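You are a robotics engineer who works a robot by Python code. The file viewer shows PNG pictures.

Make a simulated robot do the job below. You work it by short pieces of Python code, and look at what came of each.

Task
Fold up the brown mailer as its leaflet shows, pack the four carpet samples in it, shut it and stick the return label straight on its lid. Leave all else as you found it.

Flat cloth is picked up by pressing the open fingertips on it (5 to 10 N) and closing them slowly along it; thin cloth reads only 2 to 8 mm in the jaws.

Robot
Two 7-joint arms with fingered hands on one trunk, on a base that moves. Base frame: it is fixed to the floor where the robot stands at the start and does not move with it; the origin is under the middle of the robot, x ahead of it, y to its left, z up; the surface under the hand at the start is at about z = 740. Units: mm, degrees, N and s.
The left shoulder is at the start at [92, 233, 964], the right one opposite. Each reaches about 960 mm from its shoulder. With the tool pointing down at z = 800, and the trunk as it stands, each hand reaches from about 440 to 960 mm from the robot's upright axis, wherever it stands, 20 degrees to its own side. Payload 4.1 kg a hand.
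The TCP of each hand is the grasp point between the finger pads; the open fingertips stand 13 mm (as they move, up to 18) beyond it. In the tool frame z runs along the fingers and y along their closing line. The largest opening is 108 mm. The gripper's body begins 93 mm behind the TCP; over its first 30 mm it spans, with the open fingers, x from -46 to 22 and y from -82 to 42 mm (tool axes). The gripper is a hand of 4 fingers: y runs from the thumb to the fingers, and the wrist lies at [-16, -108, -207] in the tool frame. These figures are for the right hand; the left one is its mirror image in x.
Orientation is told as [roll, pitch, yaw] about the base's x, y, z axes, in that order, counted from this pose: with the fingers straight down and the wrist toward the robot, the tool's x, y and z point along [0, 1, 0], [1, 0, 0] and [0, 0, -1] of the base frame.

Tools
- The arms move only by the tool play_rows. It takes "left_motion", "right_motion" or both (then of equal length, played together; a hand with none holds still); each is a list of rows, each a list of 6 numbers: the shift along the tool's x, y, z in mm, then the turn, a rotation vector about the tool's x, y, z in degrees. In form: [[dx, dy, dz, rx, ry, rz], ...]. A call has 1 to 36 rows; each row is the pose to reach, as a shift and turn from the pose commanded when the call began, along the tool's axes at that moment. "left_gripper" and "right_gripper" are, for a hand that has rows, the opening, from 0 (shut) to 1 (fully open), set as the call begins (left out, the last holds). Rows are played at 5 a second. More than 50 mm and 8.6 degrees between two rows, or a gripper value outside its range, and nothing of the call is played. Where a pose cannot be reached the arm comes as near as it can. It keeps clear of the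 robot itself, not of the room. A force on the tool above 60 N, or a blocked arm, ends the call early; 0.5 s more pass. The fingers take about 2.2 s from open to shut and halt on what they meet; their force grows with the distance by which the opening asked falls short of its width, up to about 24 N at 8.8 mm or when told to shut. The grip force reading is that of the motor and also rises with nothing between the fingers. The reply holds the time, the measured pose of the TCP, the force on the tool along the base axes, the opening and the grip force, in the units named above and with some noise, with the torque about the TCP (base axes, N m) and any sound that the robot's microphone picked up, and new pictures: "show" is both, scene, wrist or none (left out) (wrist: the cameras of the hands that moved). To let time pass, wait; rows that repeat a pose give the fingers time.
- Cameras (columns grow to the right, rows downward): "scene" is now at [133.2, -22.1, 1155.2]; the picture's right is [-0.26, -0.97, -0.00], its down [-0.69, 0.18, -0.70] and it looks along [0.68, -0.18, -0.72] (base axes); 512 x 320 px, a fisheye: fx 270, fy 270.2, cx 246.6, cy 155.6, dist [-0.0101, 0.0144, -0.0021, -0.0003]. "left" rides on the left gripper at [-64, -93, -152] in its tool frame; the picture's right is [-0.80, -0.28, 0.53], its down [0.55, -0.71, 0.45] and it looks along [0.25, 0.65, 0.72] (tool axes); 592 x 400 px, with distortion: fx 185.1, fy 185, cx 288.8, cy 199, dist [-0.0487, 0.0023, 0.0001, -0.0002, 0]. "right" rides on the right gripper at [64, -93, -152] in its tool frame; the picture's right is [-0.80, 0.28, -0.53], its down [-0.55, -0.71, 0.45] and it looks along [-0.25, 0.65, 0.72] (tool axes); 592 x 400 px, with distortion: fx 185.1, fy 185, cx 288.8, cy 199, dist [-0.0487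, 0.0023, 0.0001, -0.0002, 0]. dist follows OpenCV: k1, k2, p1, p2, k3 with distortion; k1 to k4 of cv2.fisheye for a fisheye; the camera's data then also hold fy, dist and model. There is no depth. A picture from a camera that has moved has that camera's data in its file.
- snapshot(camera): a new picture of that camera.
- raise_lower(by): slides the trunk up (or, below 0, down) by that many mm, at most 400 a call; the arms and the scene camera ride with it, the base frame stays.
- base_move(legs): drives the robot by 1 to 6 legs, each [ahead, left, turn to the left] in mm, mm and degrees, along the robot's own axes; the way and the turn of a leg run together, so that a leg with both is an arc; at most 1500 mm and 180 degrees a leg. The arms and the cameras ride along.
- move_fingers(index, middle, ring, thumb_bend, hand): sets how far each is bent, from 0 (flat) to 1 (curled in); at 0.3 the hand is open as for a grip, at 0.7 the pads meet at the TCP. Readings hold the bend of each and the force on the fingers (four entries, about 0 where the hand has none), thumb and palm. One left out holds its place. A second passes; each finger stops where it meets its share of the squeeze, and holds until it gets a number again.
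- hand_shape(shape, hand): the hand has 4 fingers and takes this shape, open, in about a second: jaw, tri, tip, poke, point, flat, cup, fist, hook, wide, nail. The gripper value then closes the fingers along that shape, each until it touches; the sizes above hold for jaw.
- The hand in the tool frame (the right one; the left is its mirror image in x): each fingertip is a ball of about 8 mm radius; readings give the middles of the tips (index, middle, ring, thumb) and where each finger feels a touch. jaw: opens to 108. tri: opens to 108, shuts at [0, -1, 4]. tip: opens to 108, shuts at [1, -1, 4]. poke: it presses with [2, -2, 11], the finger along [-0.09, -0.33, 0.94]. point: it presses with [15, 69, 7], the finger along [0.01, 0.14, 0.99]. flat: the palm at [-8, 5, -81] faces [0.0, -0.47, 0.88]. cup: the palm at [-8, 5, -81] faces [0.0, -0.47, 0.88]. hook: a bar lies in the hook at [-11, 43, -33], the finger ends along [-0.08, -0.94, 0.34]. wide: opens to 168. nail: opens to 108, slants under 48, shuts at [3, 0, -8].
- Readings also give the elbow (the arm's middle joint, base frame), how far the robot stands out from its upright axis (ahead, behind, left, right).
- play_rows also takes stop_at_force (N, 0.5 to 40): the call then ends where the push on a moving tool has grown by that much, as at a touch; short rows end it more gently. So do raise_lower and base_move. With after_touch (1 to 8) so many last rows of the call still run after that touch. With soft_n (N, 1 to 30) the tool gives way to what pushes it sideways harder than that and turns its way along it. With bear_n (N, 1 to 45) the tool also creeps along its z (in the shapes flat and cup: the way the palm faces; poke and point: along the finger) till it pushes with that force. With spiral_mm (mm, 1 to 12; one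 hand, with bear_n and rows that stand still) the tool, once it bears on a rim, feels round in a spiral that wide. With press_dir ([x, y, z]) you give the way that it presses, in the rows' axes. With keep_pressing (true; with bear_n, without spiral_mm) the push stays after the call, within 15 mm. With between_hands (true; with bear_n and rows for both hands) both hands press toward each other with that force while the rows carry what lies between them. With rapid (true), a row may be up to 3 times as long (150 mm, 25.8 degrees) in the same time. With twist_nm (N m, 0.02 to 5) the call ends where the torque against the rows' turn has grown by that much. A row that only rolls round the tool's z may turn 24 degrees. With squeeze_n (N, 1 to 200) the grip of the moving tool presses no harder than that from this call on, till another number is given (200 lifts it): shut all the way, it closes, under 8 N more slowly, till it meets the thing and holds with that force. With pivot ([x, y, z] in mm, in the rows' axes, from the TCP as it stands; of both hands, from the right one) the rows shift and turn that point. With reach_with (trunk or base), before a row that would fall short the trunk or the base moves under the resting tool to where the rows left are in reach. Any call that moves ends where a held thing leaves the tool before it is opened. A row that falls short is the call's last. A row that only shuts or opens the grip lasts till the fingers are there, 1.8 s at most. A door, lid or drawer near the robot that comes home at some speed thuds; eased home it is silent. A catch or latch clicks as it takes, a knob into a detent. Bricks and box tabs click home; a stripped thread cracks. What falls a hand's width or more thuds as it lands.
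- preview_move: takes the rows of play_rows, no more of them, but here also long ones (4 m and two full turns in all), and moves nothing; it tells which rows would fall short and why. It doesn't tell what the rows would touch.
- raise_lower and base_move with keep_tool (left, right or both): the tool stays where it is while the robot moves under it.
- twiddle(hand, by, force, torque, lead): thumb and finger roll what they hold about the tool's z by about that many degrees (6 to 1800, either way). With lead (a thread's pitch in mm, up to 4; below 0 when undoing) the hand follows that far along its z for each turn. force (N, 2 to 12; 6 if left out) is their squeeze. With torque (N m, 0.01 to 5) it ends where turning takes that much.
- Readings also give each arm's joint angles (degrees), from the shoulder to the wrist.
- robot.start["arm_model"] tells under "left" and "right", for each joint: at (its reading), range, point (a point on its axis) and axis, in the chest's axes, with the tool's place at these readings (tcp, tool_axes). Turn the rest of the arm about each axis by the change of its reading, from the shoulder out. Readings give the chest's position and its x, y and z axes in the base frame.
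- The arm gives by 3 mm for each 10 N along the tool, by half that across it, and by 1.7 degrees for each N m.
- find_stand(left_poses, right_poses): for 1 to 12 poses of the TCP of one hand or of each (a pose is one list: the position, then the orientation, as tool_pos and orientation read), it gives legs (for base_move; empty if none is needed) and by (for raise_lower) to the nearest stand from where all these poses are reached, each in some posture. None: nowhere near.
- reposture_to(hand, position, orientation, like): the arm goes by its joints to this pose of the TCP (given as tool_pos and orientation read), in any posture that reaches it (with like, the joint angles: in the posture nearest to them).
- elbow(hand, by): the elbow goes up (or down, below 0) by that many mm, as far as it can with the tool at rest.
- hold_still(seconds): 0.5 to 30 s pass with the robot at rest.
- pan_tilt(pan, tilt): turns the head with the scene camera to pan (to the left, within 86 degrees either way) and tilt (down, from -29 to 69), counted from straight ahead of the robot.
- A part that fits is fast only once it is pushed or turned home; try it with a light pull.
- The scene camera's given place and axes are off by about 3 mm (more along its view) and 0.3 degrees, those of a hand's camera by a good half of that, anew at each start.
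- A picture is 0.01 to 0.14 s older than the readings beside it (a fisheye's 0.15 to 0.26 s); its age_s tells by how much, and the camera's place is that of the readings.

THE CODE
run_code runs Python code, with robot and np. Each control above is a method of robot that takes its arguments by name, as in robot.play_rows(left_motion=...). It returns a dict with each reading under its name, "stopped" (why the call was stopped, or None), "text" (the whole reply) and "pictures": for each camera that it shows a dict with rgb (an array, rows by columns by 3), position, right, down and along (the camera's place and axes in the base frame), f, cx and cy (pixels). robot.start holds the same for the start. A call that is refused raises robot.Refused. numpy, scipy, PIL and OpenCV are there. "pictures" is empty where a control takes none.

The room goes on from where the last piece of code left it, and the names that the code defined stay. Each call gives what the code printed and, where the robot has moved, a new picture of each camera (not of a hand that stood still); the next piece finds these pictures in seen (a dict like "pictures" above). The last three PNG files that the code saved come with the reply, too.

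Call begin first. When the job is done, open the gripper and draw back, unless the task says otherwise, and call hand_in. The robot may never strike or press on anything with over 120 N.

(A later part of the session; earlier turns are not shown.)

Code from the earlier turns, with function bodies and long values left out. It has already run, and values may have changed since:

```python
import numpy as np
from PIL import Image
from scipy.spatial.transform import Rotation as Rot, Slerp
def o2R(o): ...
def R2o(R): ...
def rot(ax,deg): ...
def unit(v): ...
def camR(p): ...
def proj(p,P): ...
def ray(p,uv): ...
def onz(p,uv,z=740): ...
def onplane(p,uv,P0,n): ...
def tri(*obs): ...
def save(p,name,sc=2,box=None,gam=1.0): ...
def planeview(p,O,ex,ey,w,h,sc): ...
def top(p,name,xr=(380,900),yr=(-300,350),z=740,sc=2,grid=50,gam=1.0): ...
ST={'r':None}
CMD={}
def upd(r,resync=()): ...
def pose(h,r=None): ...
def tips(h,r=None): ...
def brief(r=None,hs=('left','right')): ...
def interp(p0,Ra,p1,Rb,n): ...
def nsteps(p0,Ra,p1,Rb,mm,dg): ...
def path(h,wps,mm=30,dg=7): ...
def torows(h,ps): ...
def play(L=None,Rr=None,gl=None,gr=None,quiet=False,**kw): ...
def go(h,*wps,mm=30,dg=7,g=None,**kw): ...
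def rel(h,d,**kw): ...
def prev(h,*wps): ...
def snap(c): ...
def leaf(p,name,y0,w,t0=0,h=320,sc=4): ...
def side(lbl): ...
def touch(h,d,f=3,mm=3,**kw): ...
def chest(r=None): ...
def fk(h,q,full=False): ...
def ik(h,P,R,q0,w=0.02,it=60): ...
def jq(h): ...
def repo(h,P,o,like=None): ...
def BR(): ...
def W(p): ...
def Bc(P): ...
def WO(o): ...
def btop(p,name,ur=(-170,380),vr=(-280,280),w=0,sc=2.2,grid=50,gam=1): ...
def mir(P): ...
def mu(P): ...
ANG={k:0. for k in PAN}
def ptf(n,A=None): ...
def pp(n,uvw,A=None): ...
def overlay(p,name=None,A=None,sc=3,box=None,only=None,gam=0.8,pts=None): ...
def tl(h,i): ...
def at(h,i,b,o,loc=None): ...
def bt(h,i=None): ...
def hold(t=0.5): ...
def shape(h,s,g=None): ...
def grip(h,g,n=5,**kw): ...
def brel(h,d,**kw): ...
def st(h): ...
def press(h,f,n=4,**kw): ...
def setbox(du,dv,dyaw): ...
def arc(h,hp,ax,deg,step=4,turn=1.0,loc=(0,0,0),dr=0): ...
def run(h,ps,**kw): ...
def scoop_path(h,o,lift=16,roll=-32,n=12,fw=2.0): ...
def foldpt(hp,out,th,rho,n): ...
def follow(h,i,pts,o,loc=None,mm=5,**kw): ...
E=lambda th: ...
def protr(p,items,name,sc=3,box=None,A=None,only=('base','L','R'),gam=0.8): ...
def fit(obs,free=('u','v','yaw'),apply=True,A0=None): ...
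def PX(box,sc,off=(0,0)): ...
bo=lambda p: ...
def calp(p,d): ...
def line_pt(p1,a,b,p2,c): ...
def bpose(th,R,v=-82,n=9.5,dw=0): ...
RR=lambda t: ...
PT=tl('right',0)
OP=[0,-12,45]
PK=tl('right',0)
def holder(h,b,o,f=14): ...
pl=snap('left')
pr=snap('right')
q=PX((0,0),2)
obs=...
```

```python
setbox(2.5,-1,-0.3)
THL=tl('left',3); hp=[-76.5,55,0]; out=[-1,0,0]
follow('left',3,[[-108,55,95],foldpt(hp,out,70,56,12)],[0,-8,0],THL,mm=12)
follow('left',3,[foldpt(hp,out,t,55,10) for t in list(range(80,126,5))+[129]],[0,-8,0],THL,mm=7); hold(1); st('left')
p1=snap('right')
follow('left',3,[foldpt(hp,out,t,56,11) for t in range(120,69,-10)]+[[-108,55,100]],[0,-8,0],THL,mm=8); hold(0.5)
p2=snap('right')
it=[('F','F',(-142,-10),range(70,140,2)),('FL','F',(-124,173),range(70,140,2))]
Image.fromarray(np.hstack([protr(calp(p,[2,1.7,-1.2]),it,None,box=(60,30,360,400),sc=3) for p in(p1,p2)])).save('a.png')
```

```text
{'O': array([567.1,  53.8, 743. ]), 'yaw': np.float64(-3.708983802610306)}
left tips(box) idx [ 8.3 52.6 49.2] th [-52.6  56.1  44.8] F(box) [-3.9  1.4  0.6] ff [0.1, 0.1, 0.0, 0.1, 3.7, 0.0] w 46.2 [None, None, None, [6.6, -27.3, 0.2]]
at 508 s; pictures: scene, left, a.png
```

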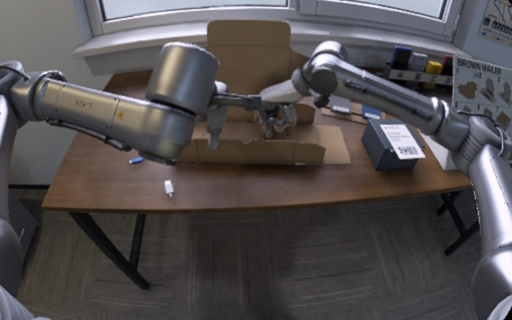

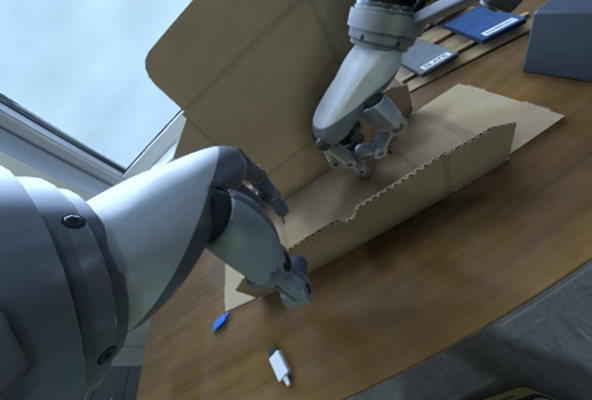

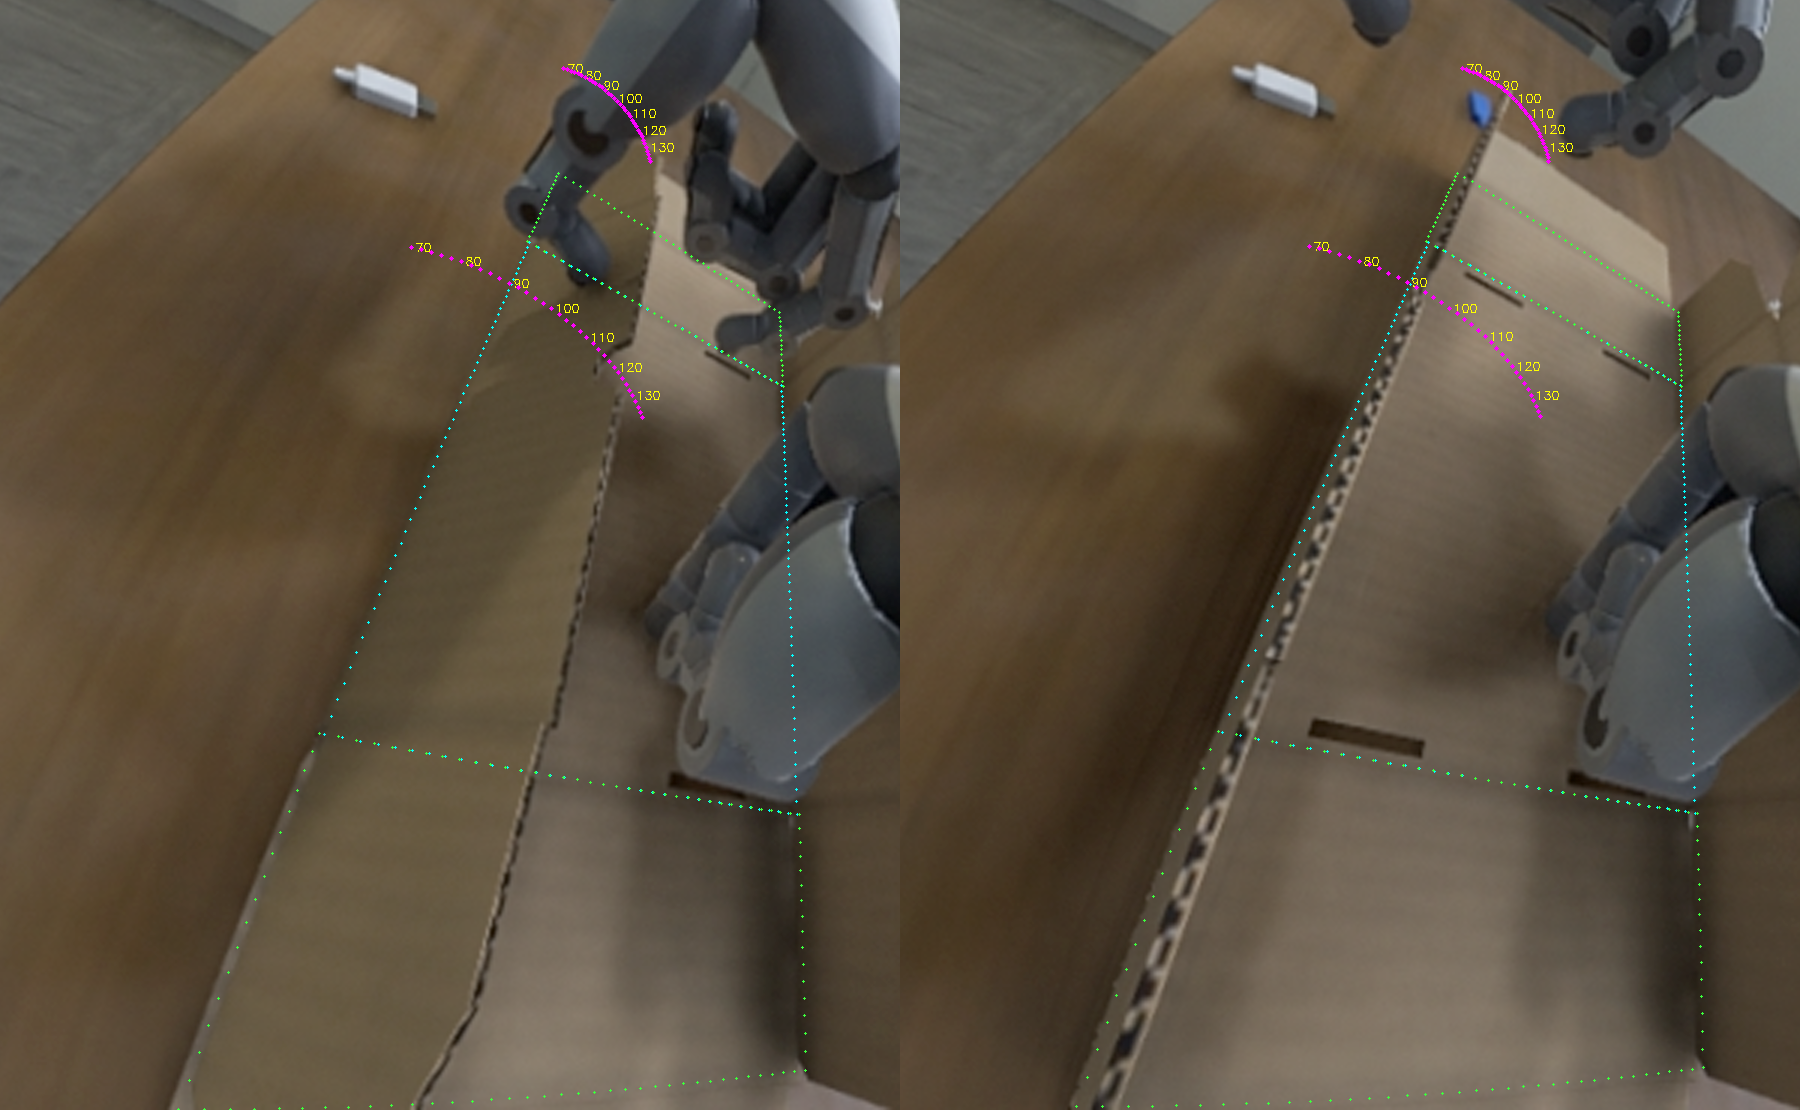

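```python
ANG.update(F=91)
go('left',(W([-60,230,130]),WO([0,-8,-50])),quiet=True)
shape('left','point'); hold(0.6); PTL=tl('left',0); print(PTL)
def earpose(h,back,a,rho=52,n=9,w=37,loc=None,dv=0):
    s=1 if h=='left' else -1; b=1 if back else -1; t=np.radians(a)
    pos=np.array([b*(74.5-rho*np.sin(t)+n*np.cos(t)),s*(104+rho*np.cos(t)+n*np.sin(t)+dv),w])
    yaw=np.interp(a,[0,45,90,127],[92,88,65,55]) if back else np.interp(a,[0,90,127],[35,58,60])
    return at(h,0,pos,[0,-10,-s*yaw],loc)
go('left',earpose('left',1,0,n=22,w=80,loc=PTL,dv=35),earpose('left',1,0,n=22,loc=PTL,dv=3),mm=20,quiet=True); st('left'); print(jq('left'))
ims=[save(snap('left'),'a.png',1.5)]
go('left',*[earpose('left',1,a,loc=PTL) for a in range(0,61,6)],mm=8,quiet=True); st('left')
ims.append(save(snap('left'),'a.png',1.5))
Image.fromarray(np.hstack(ims)).save('a.png')
```

```text
[-15.3  67.5  -0.3]
left tips(box) idx [ 95.7 158.5  26.6] th [102.3 195.3  49.1] F(box) [-0.2  0.3 -0.4] ff [0.1, 0.1, 0.0, 0.0, 0.0, 0.0] w 0.0 
[ 72.5  50.3 -56.3  57.9 125.9 -81.6 -71.2]
left tips(box) idx [ 32.7 137.7  29. ] th [ 30.8 174.9  51. ] F(box) [0.4 0.6 0.5] ff [1.0, 0.0, 0.1, 0.1, 0.0, 0.0] w 103.6 [[-19.3, 73.2, 5.4], None, None, None]
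at 519 s; pictures: scene, left, a.png
```

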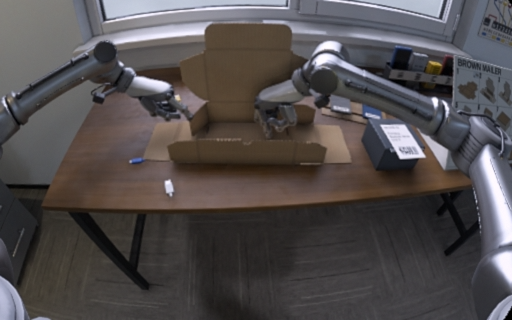

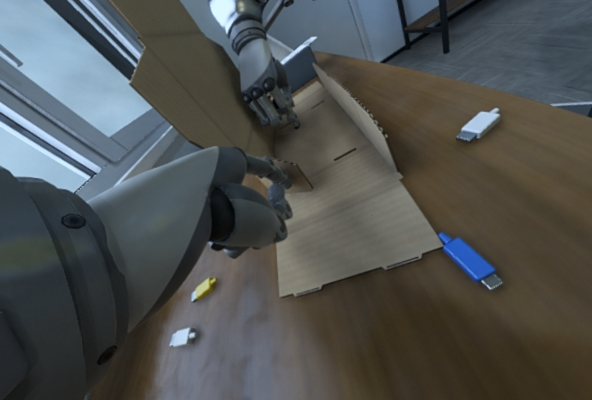

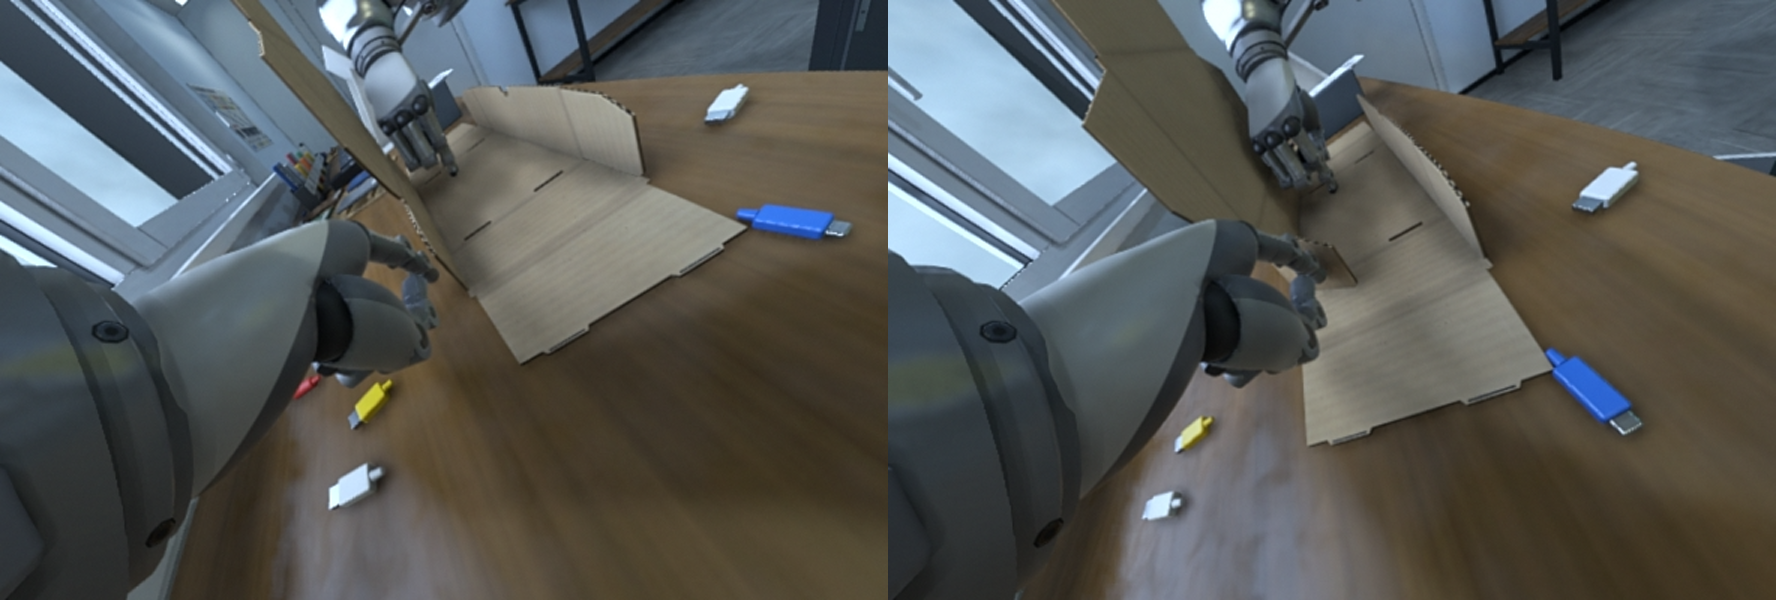

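```python
def sync(h,tol=2.0):
    p,R=pose(h); F=np.array(ST['r'][h+'_force']); f=R.T@F
    if np.linalg.norm(F)>1.5: p=p-R@(f*np.array([.15,.15,.3]))
    if np.linalg.norm(p-CMD[h][0])>tol or np.degrees(Rot.from_matrix(R@CMD[h][1].T).magnitude())>1.2: CMD[h]=(p,R)
_path=path
def path(h,wps,mm=30,dg=7):
    if np.linalg.norm(ST['r'][h+'_force'])<2.0: sync(h)
    return _path(h,wps,mm,dg)
def rel(h,d,**kw):
    if np.linalg.norm(ST['r'][h+'_force'])<2.0: sync(h)
    return go(h,(CMD[h][0]+np.array(d,float),None),**kw)
go('left',*[earpose('left',1,a,loc=PTL,w=35) for a in list(range(66,127,6))+[128]],mm=8,quiet=True); hold(); st('left')
a=overlay(snap('right'),None,A={'BL':127},sc=3,box=(200,40,420,260))
go('left',*[earpose('left',1,a,loc=PTL,n=11) for a in range(120,64,-10)],mm=10,quiet=True); hold(); st('left')
b=overlay(snap('right'),None,A={'BL':90},sc=3,box=(200,40,420,260))
c=overlay(snap('scene'),None,A={'BL':90},sc=5,box=(150,68,282,200))
Image.fromarray(np.hstack([a,b,c])).save('a.png')
```

```text
left tips(box) idx [28.9 81.2 36.4] th [ 11.  113.7  58.4] F(box) [-1.4  0.8 -0.5] ff [1.1, 0.0, 0.1, 0.0, 0.0, 0.0] w 103.6 [[-11.2, 75.2, 4.7], None, None, None]
left tips(box) idx [ 28.5 132.2  38.6] th [ 22.6 168.9  60.4] F(box) [ 0.6  0.2 -0.1] ff [0.1, 0.0, 0.0, 0.0, 0.1, 0.0] w 103.6
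at 526 s; pictures: scene, left, a.png
```

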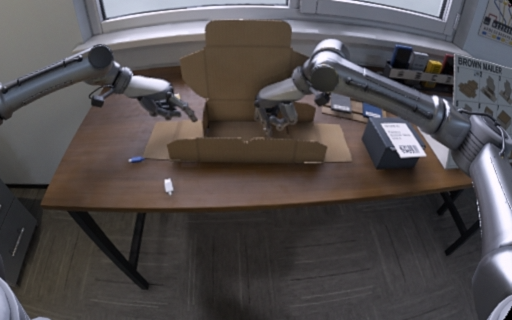

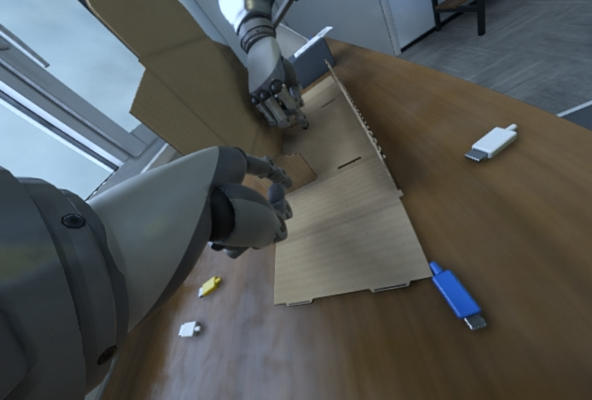

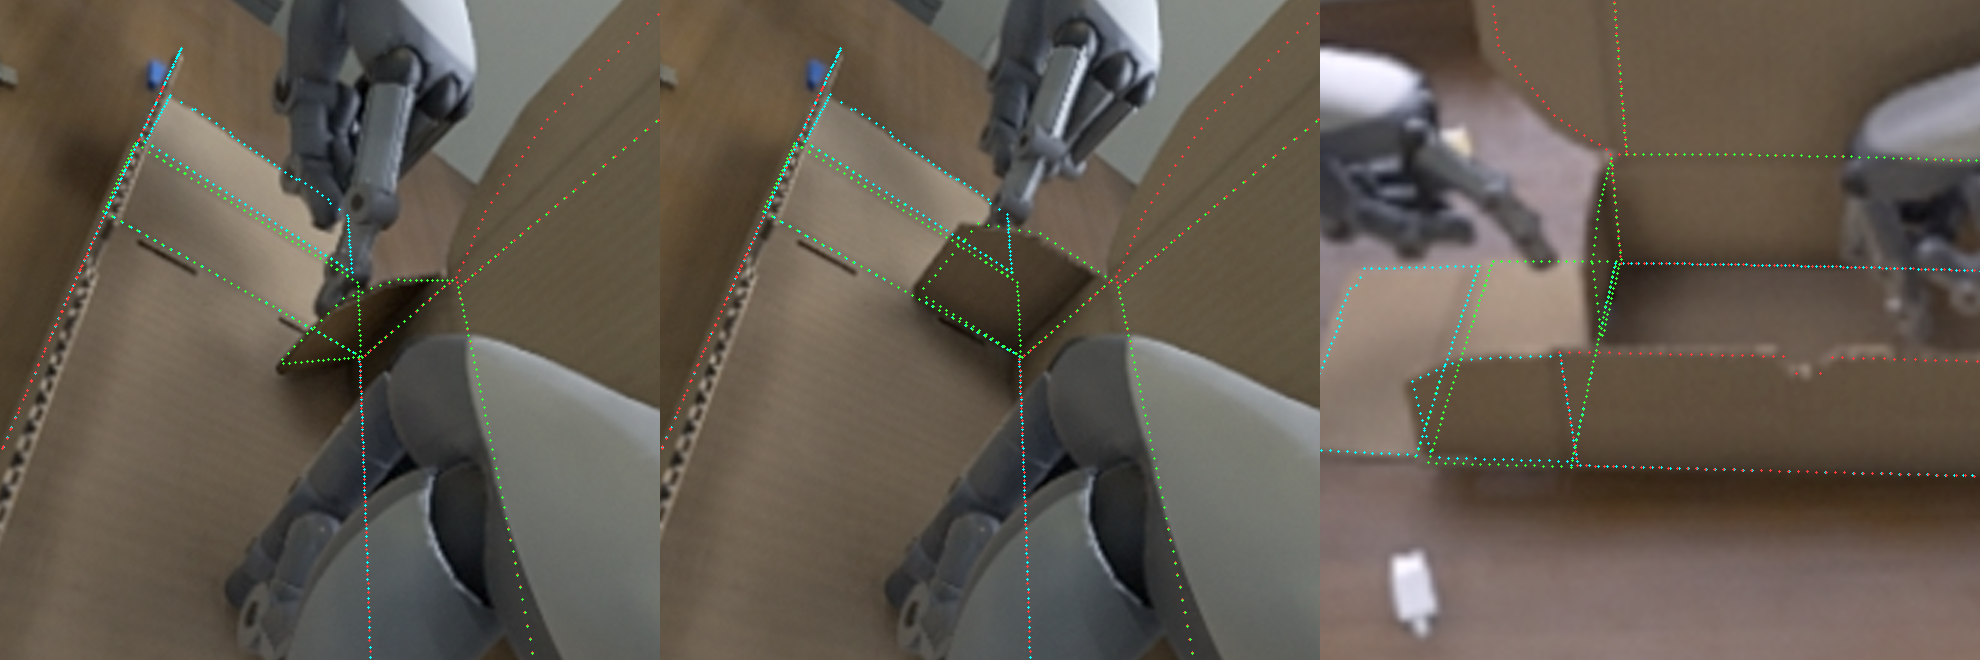

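```python
ANG.update(BL=90,B=91)
go('left',earpose('left',1,60,n=15,w=95,loc=PTL,dv=25),earpose('left',0,0,n=24,w=95,loc=PTL),mm=20,quiet=True)
go('left',earpose('left',0,0,n=24,w=35,loc=PTL),mm=15,quiet=True); st('left'); print(jq('left'))
go('left',*[earpose('left',0,a,loc=PTL,w=35) for a in list(range(0,127,6))+[129]],mm=8,quiet=True); hold(); st('left')
a=overlay(snap('right'),None,A={'FL':127},sc=3,box=(180,20,400,240))
go('left',*[earpose('left',0,a,loc=PTL,n=11) for a in range(120,64,-10)],mm=10,quiet=True)
brel('left',[0,40,70],quiet=True); hold(); st('left')
b=overlay(snap('right'),None,A={'FL':90},sc=3,box=(180,20,400,240))
c=overlay(snap('scene'),None,A={'FL':90},sc=5,box=(150,68,282,200))
Image.fromarray(np.hstack([a,b,c])).save('a.png')
```

```text
t=529.4 
  left [454.5, 268.5, 825.4] [0.0, -10.3, -42.6] F [0.1, -0.8, -0.1] w 103.6 g 0.1 ff [0.1, 0.0, 0.1, 0.0, 0.0, 0.0]
   > left hand out of reach, approached as far as the arm can: row 14 (row 14: joint 3, 4 at its end (1 is at the shoulder); short by 18.0 mm and 4.0 degrees)
   > right_touch: [[5.2, 6.2, 12.6], -, -, -]
   > left joints allow a turn about the tool's z of: [10.0, 0.0]
   > stops so far: 4
left tips(box) idx [-100.5  158.    35.3] th [-128.5  182.4   57.1] F(box) [-0.7 -0.5  0.5] ff [0.1, 0.0, 0.1, 0.1, 0.1, 0.0] w 103.6 
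[ 110.2   92.5 -142.3  144.7    2.2  -26.5   92.5]
left tips(box) idx [-26.2  77.1  32.9] th [-41.3 111.7  57.1] F(box) [1.  0.7 0.5] ff [0.8, 0.1, 0.0, 0.0, 0.0, 0.0] w 0.0 [[-20.5, 71.6, 3.3], None, None, None]
left tips(box) idx [-29.1 171.5 107.2] th [-49.1 203.2 130.5] F(box) [ 0.7  0.3 -1. ] ff [0.0, 0.0, 0.0, 0.0, 0.0, 0.0] w 103.6
at 540 s; pictures: scene, left, a.png
```

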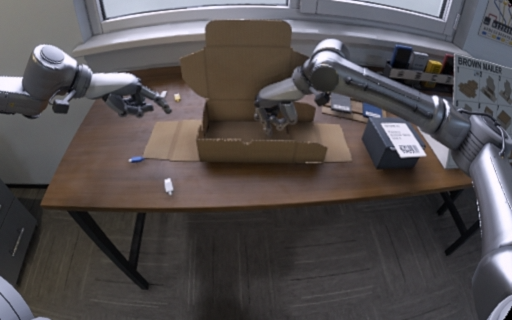

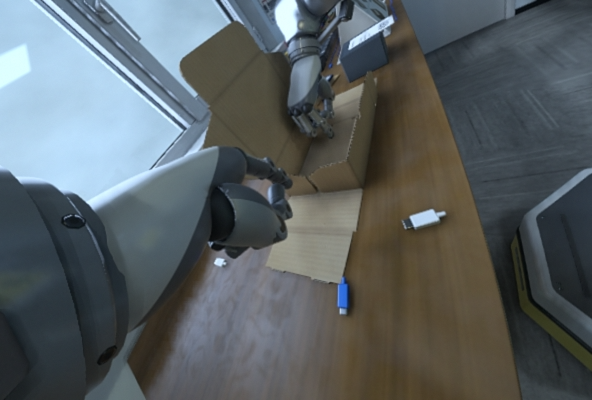

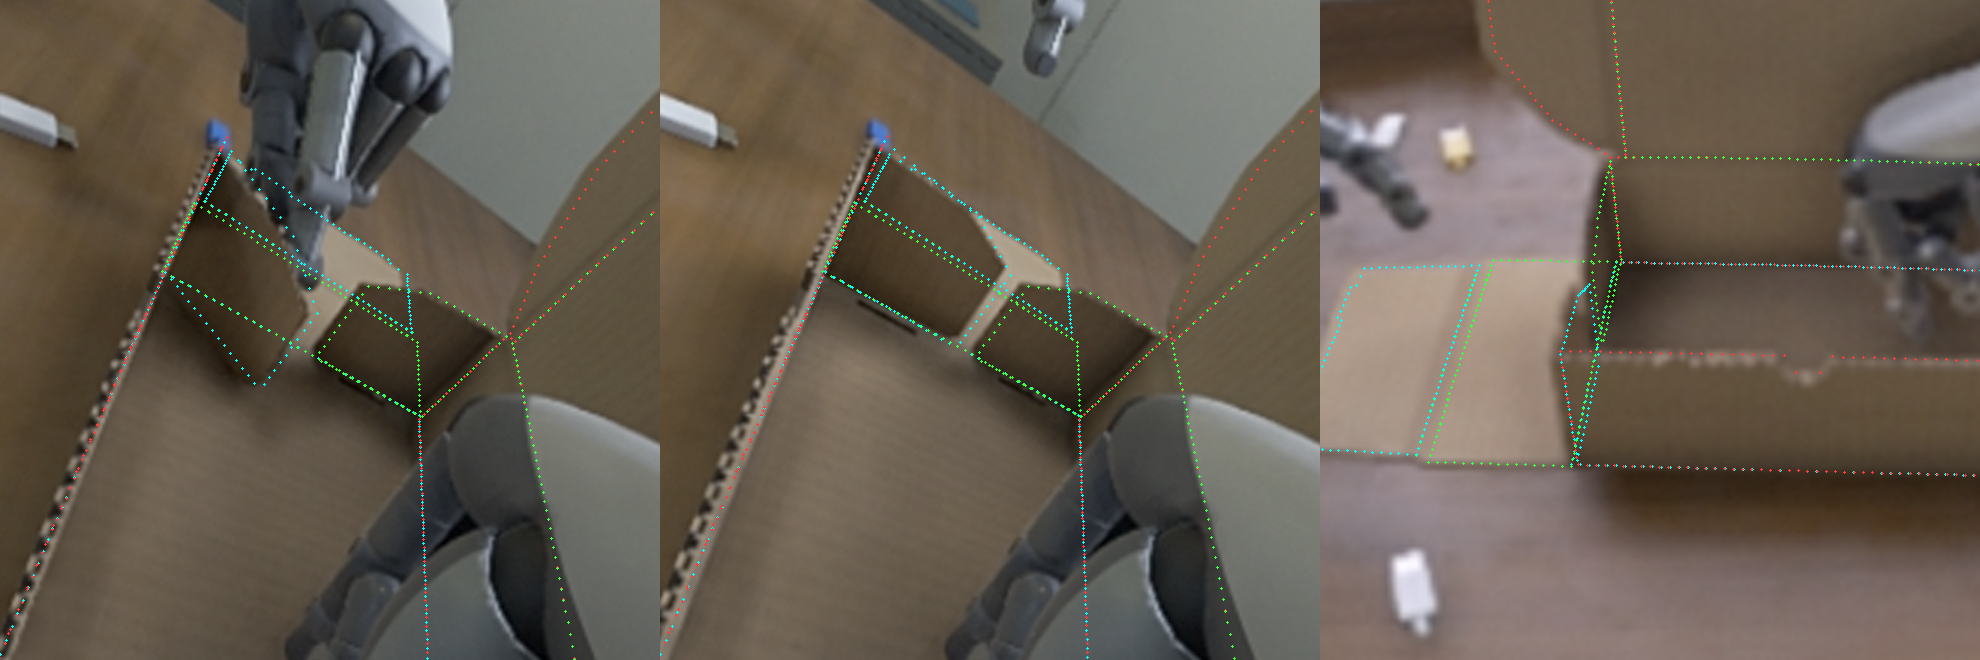

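```python
ANG.update(FL=88,F=89)
print(jq('left'))
brel('right',[0,0,12],mm=4,quiet=True); brel('right',[-10,0,85],mm=20,quiet=True)
go('right',(W([-10,-230,150]),WO([0,-5,75])),quiet=True)
shape('left','poke')
repo('left',W([0,130,150]),WO([0,0,-70]),[75,55,-55,95,95,-70,-20])
holder('left',[5,25],[0,0,-75],14)
shape('right','point'); hold(0.6); PTR=tl('right',0)
def earpose(h,back,a,rho=52,n=9,w=37,loc=None,dv=0):
    s=1 if h=='left' else -1; b=1 if back else -1; t=np.radians(a)
    pos=np.array([b*(74.5-rho*np.sin(t)+n*np.cos(t))+(2 if s<0 else 0),s*(104+rho*np.cos(t)+n*np.sin(t)+dv),w])
    yaw=np.interp(a,[0,45,90,127],[90,86,65,55]) if back else np.interp(a,[0,90,127],[75,65,60])
    return at(h,0,pos,[0,-10,-s*yaw],loc)
go('right',earpose('right',1,0,n=20,w=85,loc=PTR,dv=35),earpose('right',1,0,n=20,w=40,loc=PTR,dv=3),mm=20,quiet=True); st('right'); print(jq('right'),ST['r']['right_elbow'])
overlay(snap('right'),'a.png',sc=2);
```

```text
[ 127.    86.  -148.6  116.6  -12.1   16.   106.7]
t=549.9 
  left [575.5, 184.7, 892.7] [0.2, 0.0, -73.6] F [-0.1, -0.3, 0.8] w 0.0 g 0.0 ff [0.0, 0.1, 0.1, 0.1, 0.0, 0.0]
   > stops so far: 4
[ 72.8  63.6 -46.6 111.1 101.  -70.5  -5.2] [348.5, 548.7, 1002.7]
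t=554.3 STOP:stopped in row 6 (left hand): the force on the tool changed by as much as was asked; the commanded pose now lies on the row's line, as far along as the tool got
  left [575.7, 78.3, 755.1] [-0.3, 0.2, -78.8] F [0.4, 0.4, -0.4] w 0.0 g 0.1 ff [0.2, 0.1, 0.0, 0.1, 0.0, 0.1]
   > left joints allow a turn about the tool's z of: [170.0, -160.0]
   > stops so far: 4
   > stopped in row 6 (left hand): the force on the tool changed by as much as was asked; the commanded pose now lies on the row's line, as far along as the tool got
left tips(box) idx [ 4.7 23.9  7.3] th [ 0.2 28.3 55. ] F(box) [ 1.6 -3.  13.6] ff [13.6, 0.0, 0.0, 0.0, 0.0, 0.1] w 0.0 [[-5.0, 5.0, 11.8], None, None, None]
right tips(box) idx [  92.6 -160.2   41.3] th [  97.2 -197.7   64.6] F(box) [ 0.3  0.3 -0.2] ff [0.1, 0.0, 0.0, 0.0, 0.0, 0.0] w 103.8 
[ 68.6  46.1 -44.7  66.  114.3 -80.7 -61.5] [323.1, -383.2, 932.5]
at 561 s; pictures: scene, right, left, a.png
```

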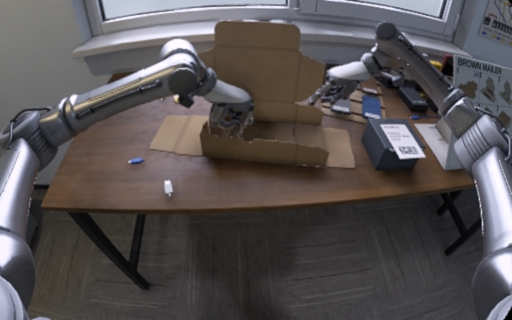

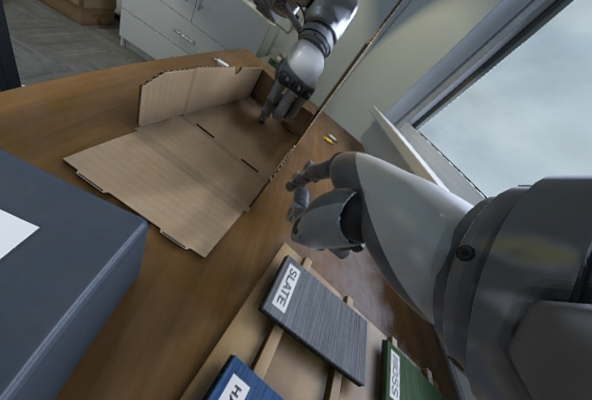

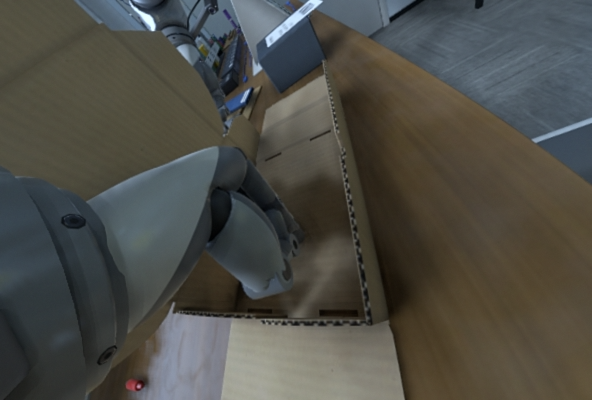

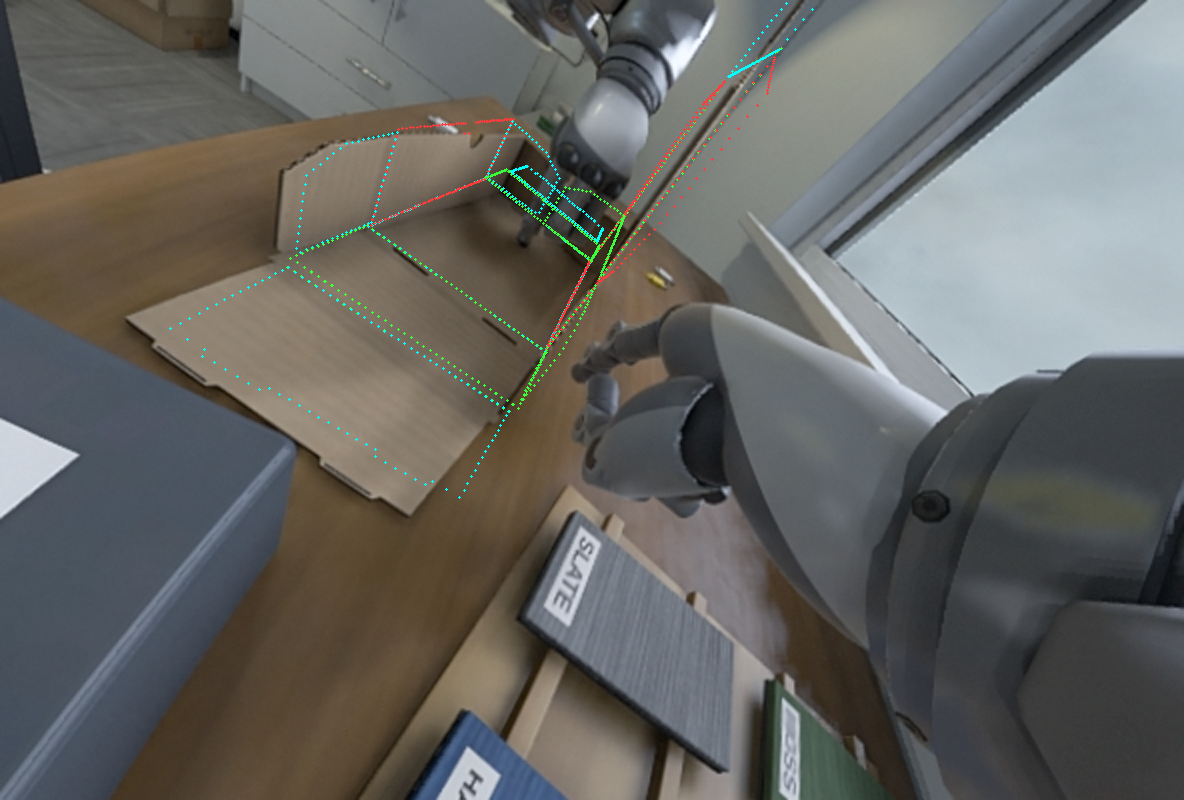

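```python
pr=seen['right']; pl=seen['left']; q=PX((0,0),2)
obs=[(pr,q(x,y),n,uv) for x,y,n,uv in[(394,248,'base',(-55,-101.5)),(432,275,'base',(-24,-101.5)),(485,318,'base',(24,-101.5)),(516,343,'base',(55,-101.5)),(126,318,'Ri',(-69,-248)),(409,515,'Ri',(69,-248)),(283,172,'FR',(-124,-173)),(476,147,'F',(-133,0))]]
fit(obs,('u','v','w','yaw','F'),apply=False)
q=PX((0,0),1)
obs=[(pl,q(x,y),n,uv) for x,y,n,uv in[(331,132,'base',(-55,-101.5)),(310,140,'base',(-24,-101.5)),(282,154,'base',(24,-101.5)),(266,161,'base',(55,-101.5)),(359,313,'base',(-55,101.5)),(319,313,'base',(-24,101.5)),(389,321,'L',(-75.5,107)),(324,75,'Ri',(-69,-248)),(266,107,'Ri',(69,-248))]]
fit(obs,('u','v','w','yaw'),apply=False)
save(pl,'a.png',3,box=(130,0,460,400))
```

```text
{'u': 11.2, 'v': -12.2, 'w': -2.0, 'yaw': -6.0, 'F': 89.4} res mm [0.9 2.  1.2 2.3 1.3 0.5 2.1 1.2]
{'u': 6.2, 'v': -11.6, 'w': 2.8, 'yaw': -5.4} res mm [1.9 1.  2.4 2.8 0.9 1.  0.7 8.5 7.2]
at 561 s; pictures: a.png
```

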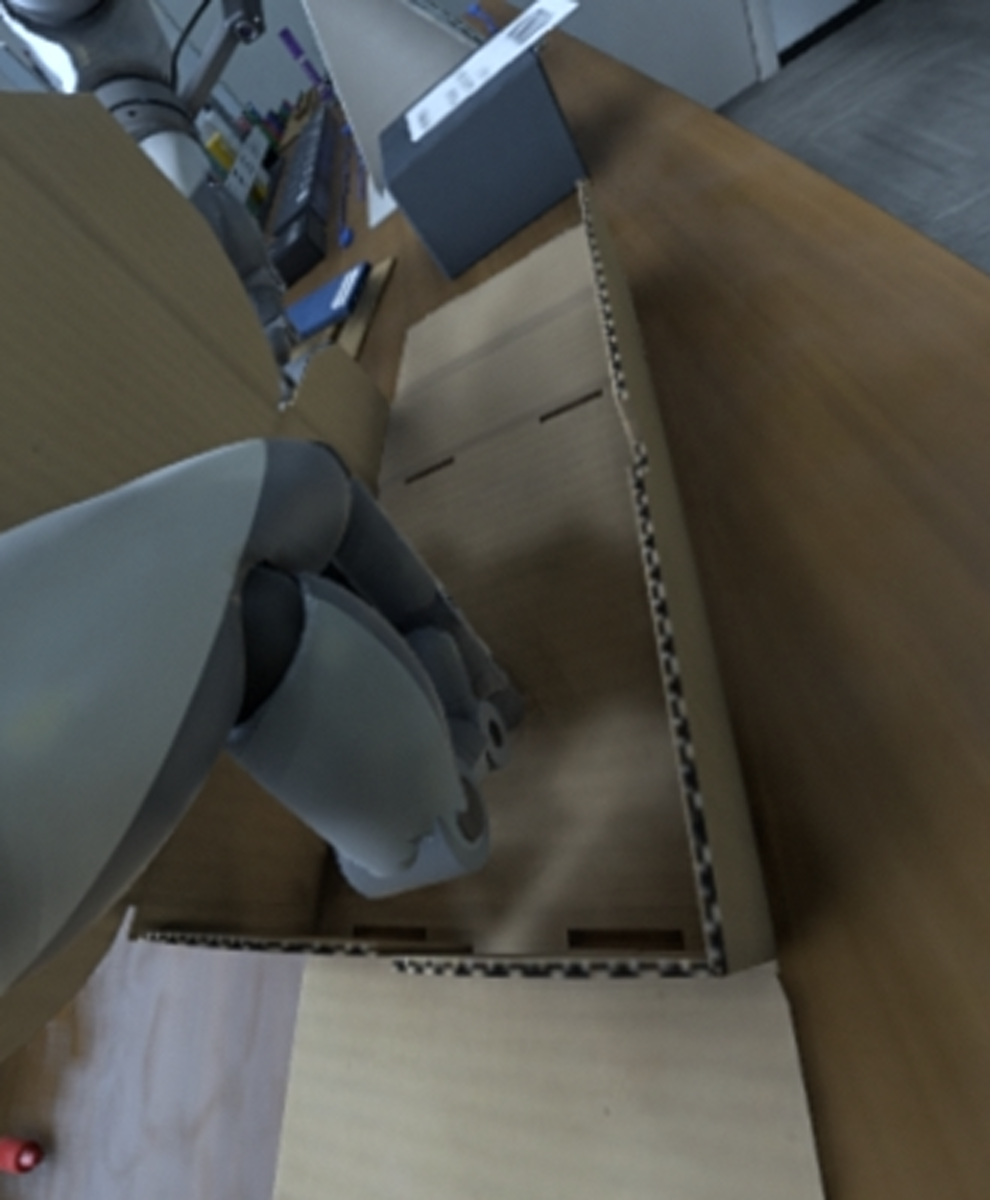

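```python
setbox(9,-12,-5.7)
go('right',earpose('right',1,0,n=18,w=38,loc=PTR,dv=1),mm=8,quiet=True); st('right')
go('right',*[earpose('right',1,a,loc=PTR,w=36) for a in list(range(0,127,6))+[128]],mm=8,quiet=True); hold(); st('right')
a=overlay(snap('left'),None,A={'BR':127},sc=4,box=(200,40,380,220))
go('right',*[earpose('right',1,a,loc=PTR,n=11) for a in range(120,64,-10)],mm=10,quiet=True)
go('right',earpose('right',1,60,n=15,w=100,loc=PTR,dv=20),earpose('right',0,0,n=24,w=100,loc=PTR),mm=20,quiet=True); hold(); print(jq('right'))
b=overlay(snap('left'),None,A={'BR':90},sc=4,box=(200,40,380,220))
Image.fromarray(np.hstack([a,b])).save('a.png')
```

```text
{'O': array([575.3,  41.2, 743. ]), 'yaw': np.float64(-9.408983802610306)}
right tips(box) idx [  95.8 -156.6   36.5] th [ 100.5 -194.2   59.7] F(box) [-0.2  1.1  0.1] ff [0.1, 0.0, 0.0, 0.0, 0.1, 0.0] w 103.8 
right tips(box) idx [ 28.6 -78.5  35.1] th [  11.  -112.9   57.7] F(box) [-0.9 -1.9  0.3] ff [1.0, 0.1, 0.0, 0.0, 0.1, 0.0] w 103.8 [[11.4, 75.4, 5.8], None, None, None]
[ 52.9  82.7 -41.6 133.5 102.9 -48.1  -9.4]
at 575 s; pictures: scene, right, left, a.png
```

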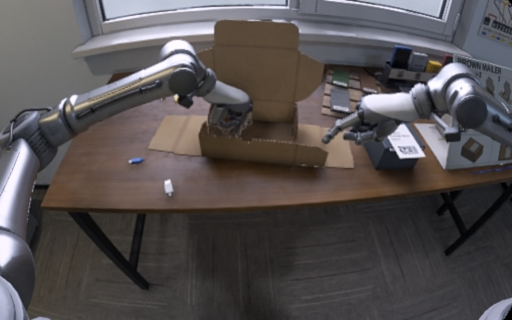

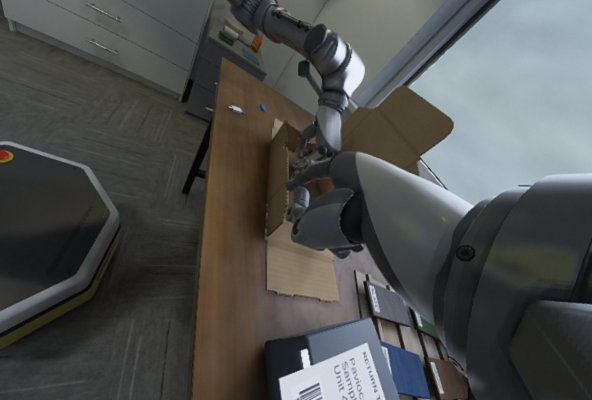

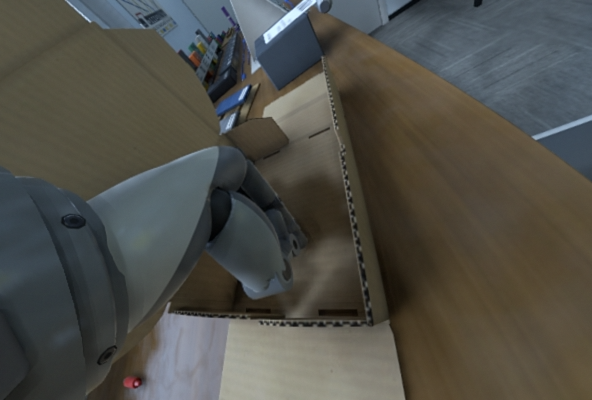

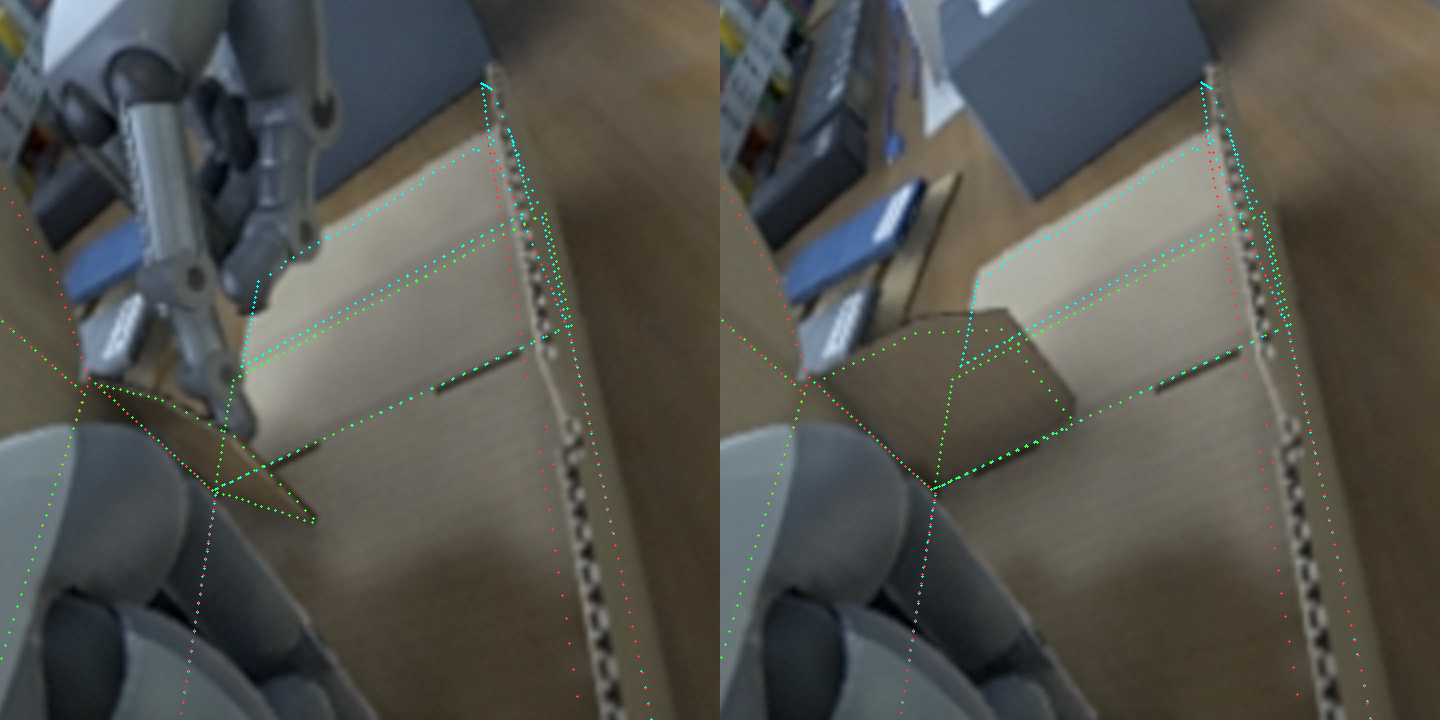

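```python
ANG.update(BR=85)
go('right',earpose('right',0,0,n=24,w=37,loc=PTR),mm=12,quiet=True); st('right')
go('right',*[earpose('right',0,a,loc=PTR,w=36) for a in list(range(0,127,6))+[129]],mm=8,quiet=True); hold(); st('right')
a=overlay(snap('left'),None,A={'FR':127},sc=4,box=(200,40,380,220))
go('right',*[earpose('right',0,a,loc=PTR,n=11) for a in range(120,64,-10)],mm=10,quiet=True)
brel('right',[0,-30,80],quiet=True); hold()
b=overlay(snap('left'),None,A={'FR':90},sc=4,box=(200,40,380,220))
Image.fromarray(np.hstack([a,b])).save('a.png')
overlay(snap('right'),'b.png',A={'FR':90},sc=3,box=(140,40,460,320));
```

```text
right tips(box) idx [ -95.5 -154.7   37.7] th [-102.7 -193.    58.5] F(box) [-0.4 -0.1 -0.1] ff [0.1, 0.0, 0.1, 0.1, 0.1, 0.0] w 103.8 
right tips(box) idx [-25.7 -79.4  37. ] th [ -41.1 -113.9   59.3] F(box) [ 0.7 -1.7  1. ] ff [1.2, 0.0, 0.0, 0.0, 0.0, 0.0] w 103.8 [[23.2, 66.6, -18.0], None, None, None]
at 586 s; pictures: scene, right, left, a.png, b.png
```

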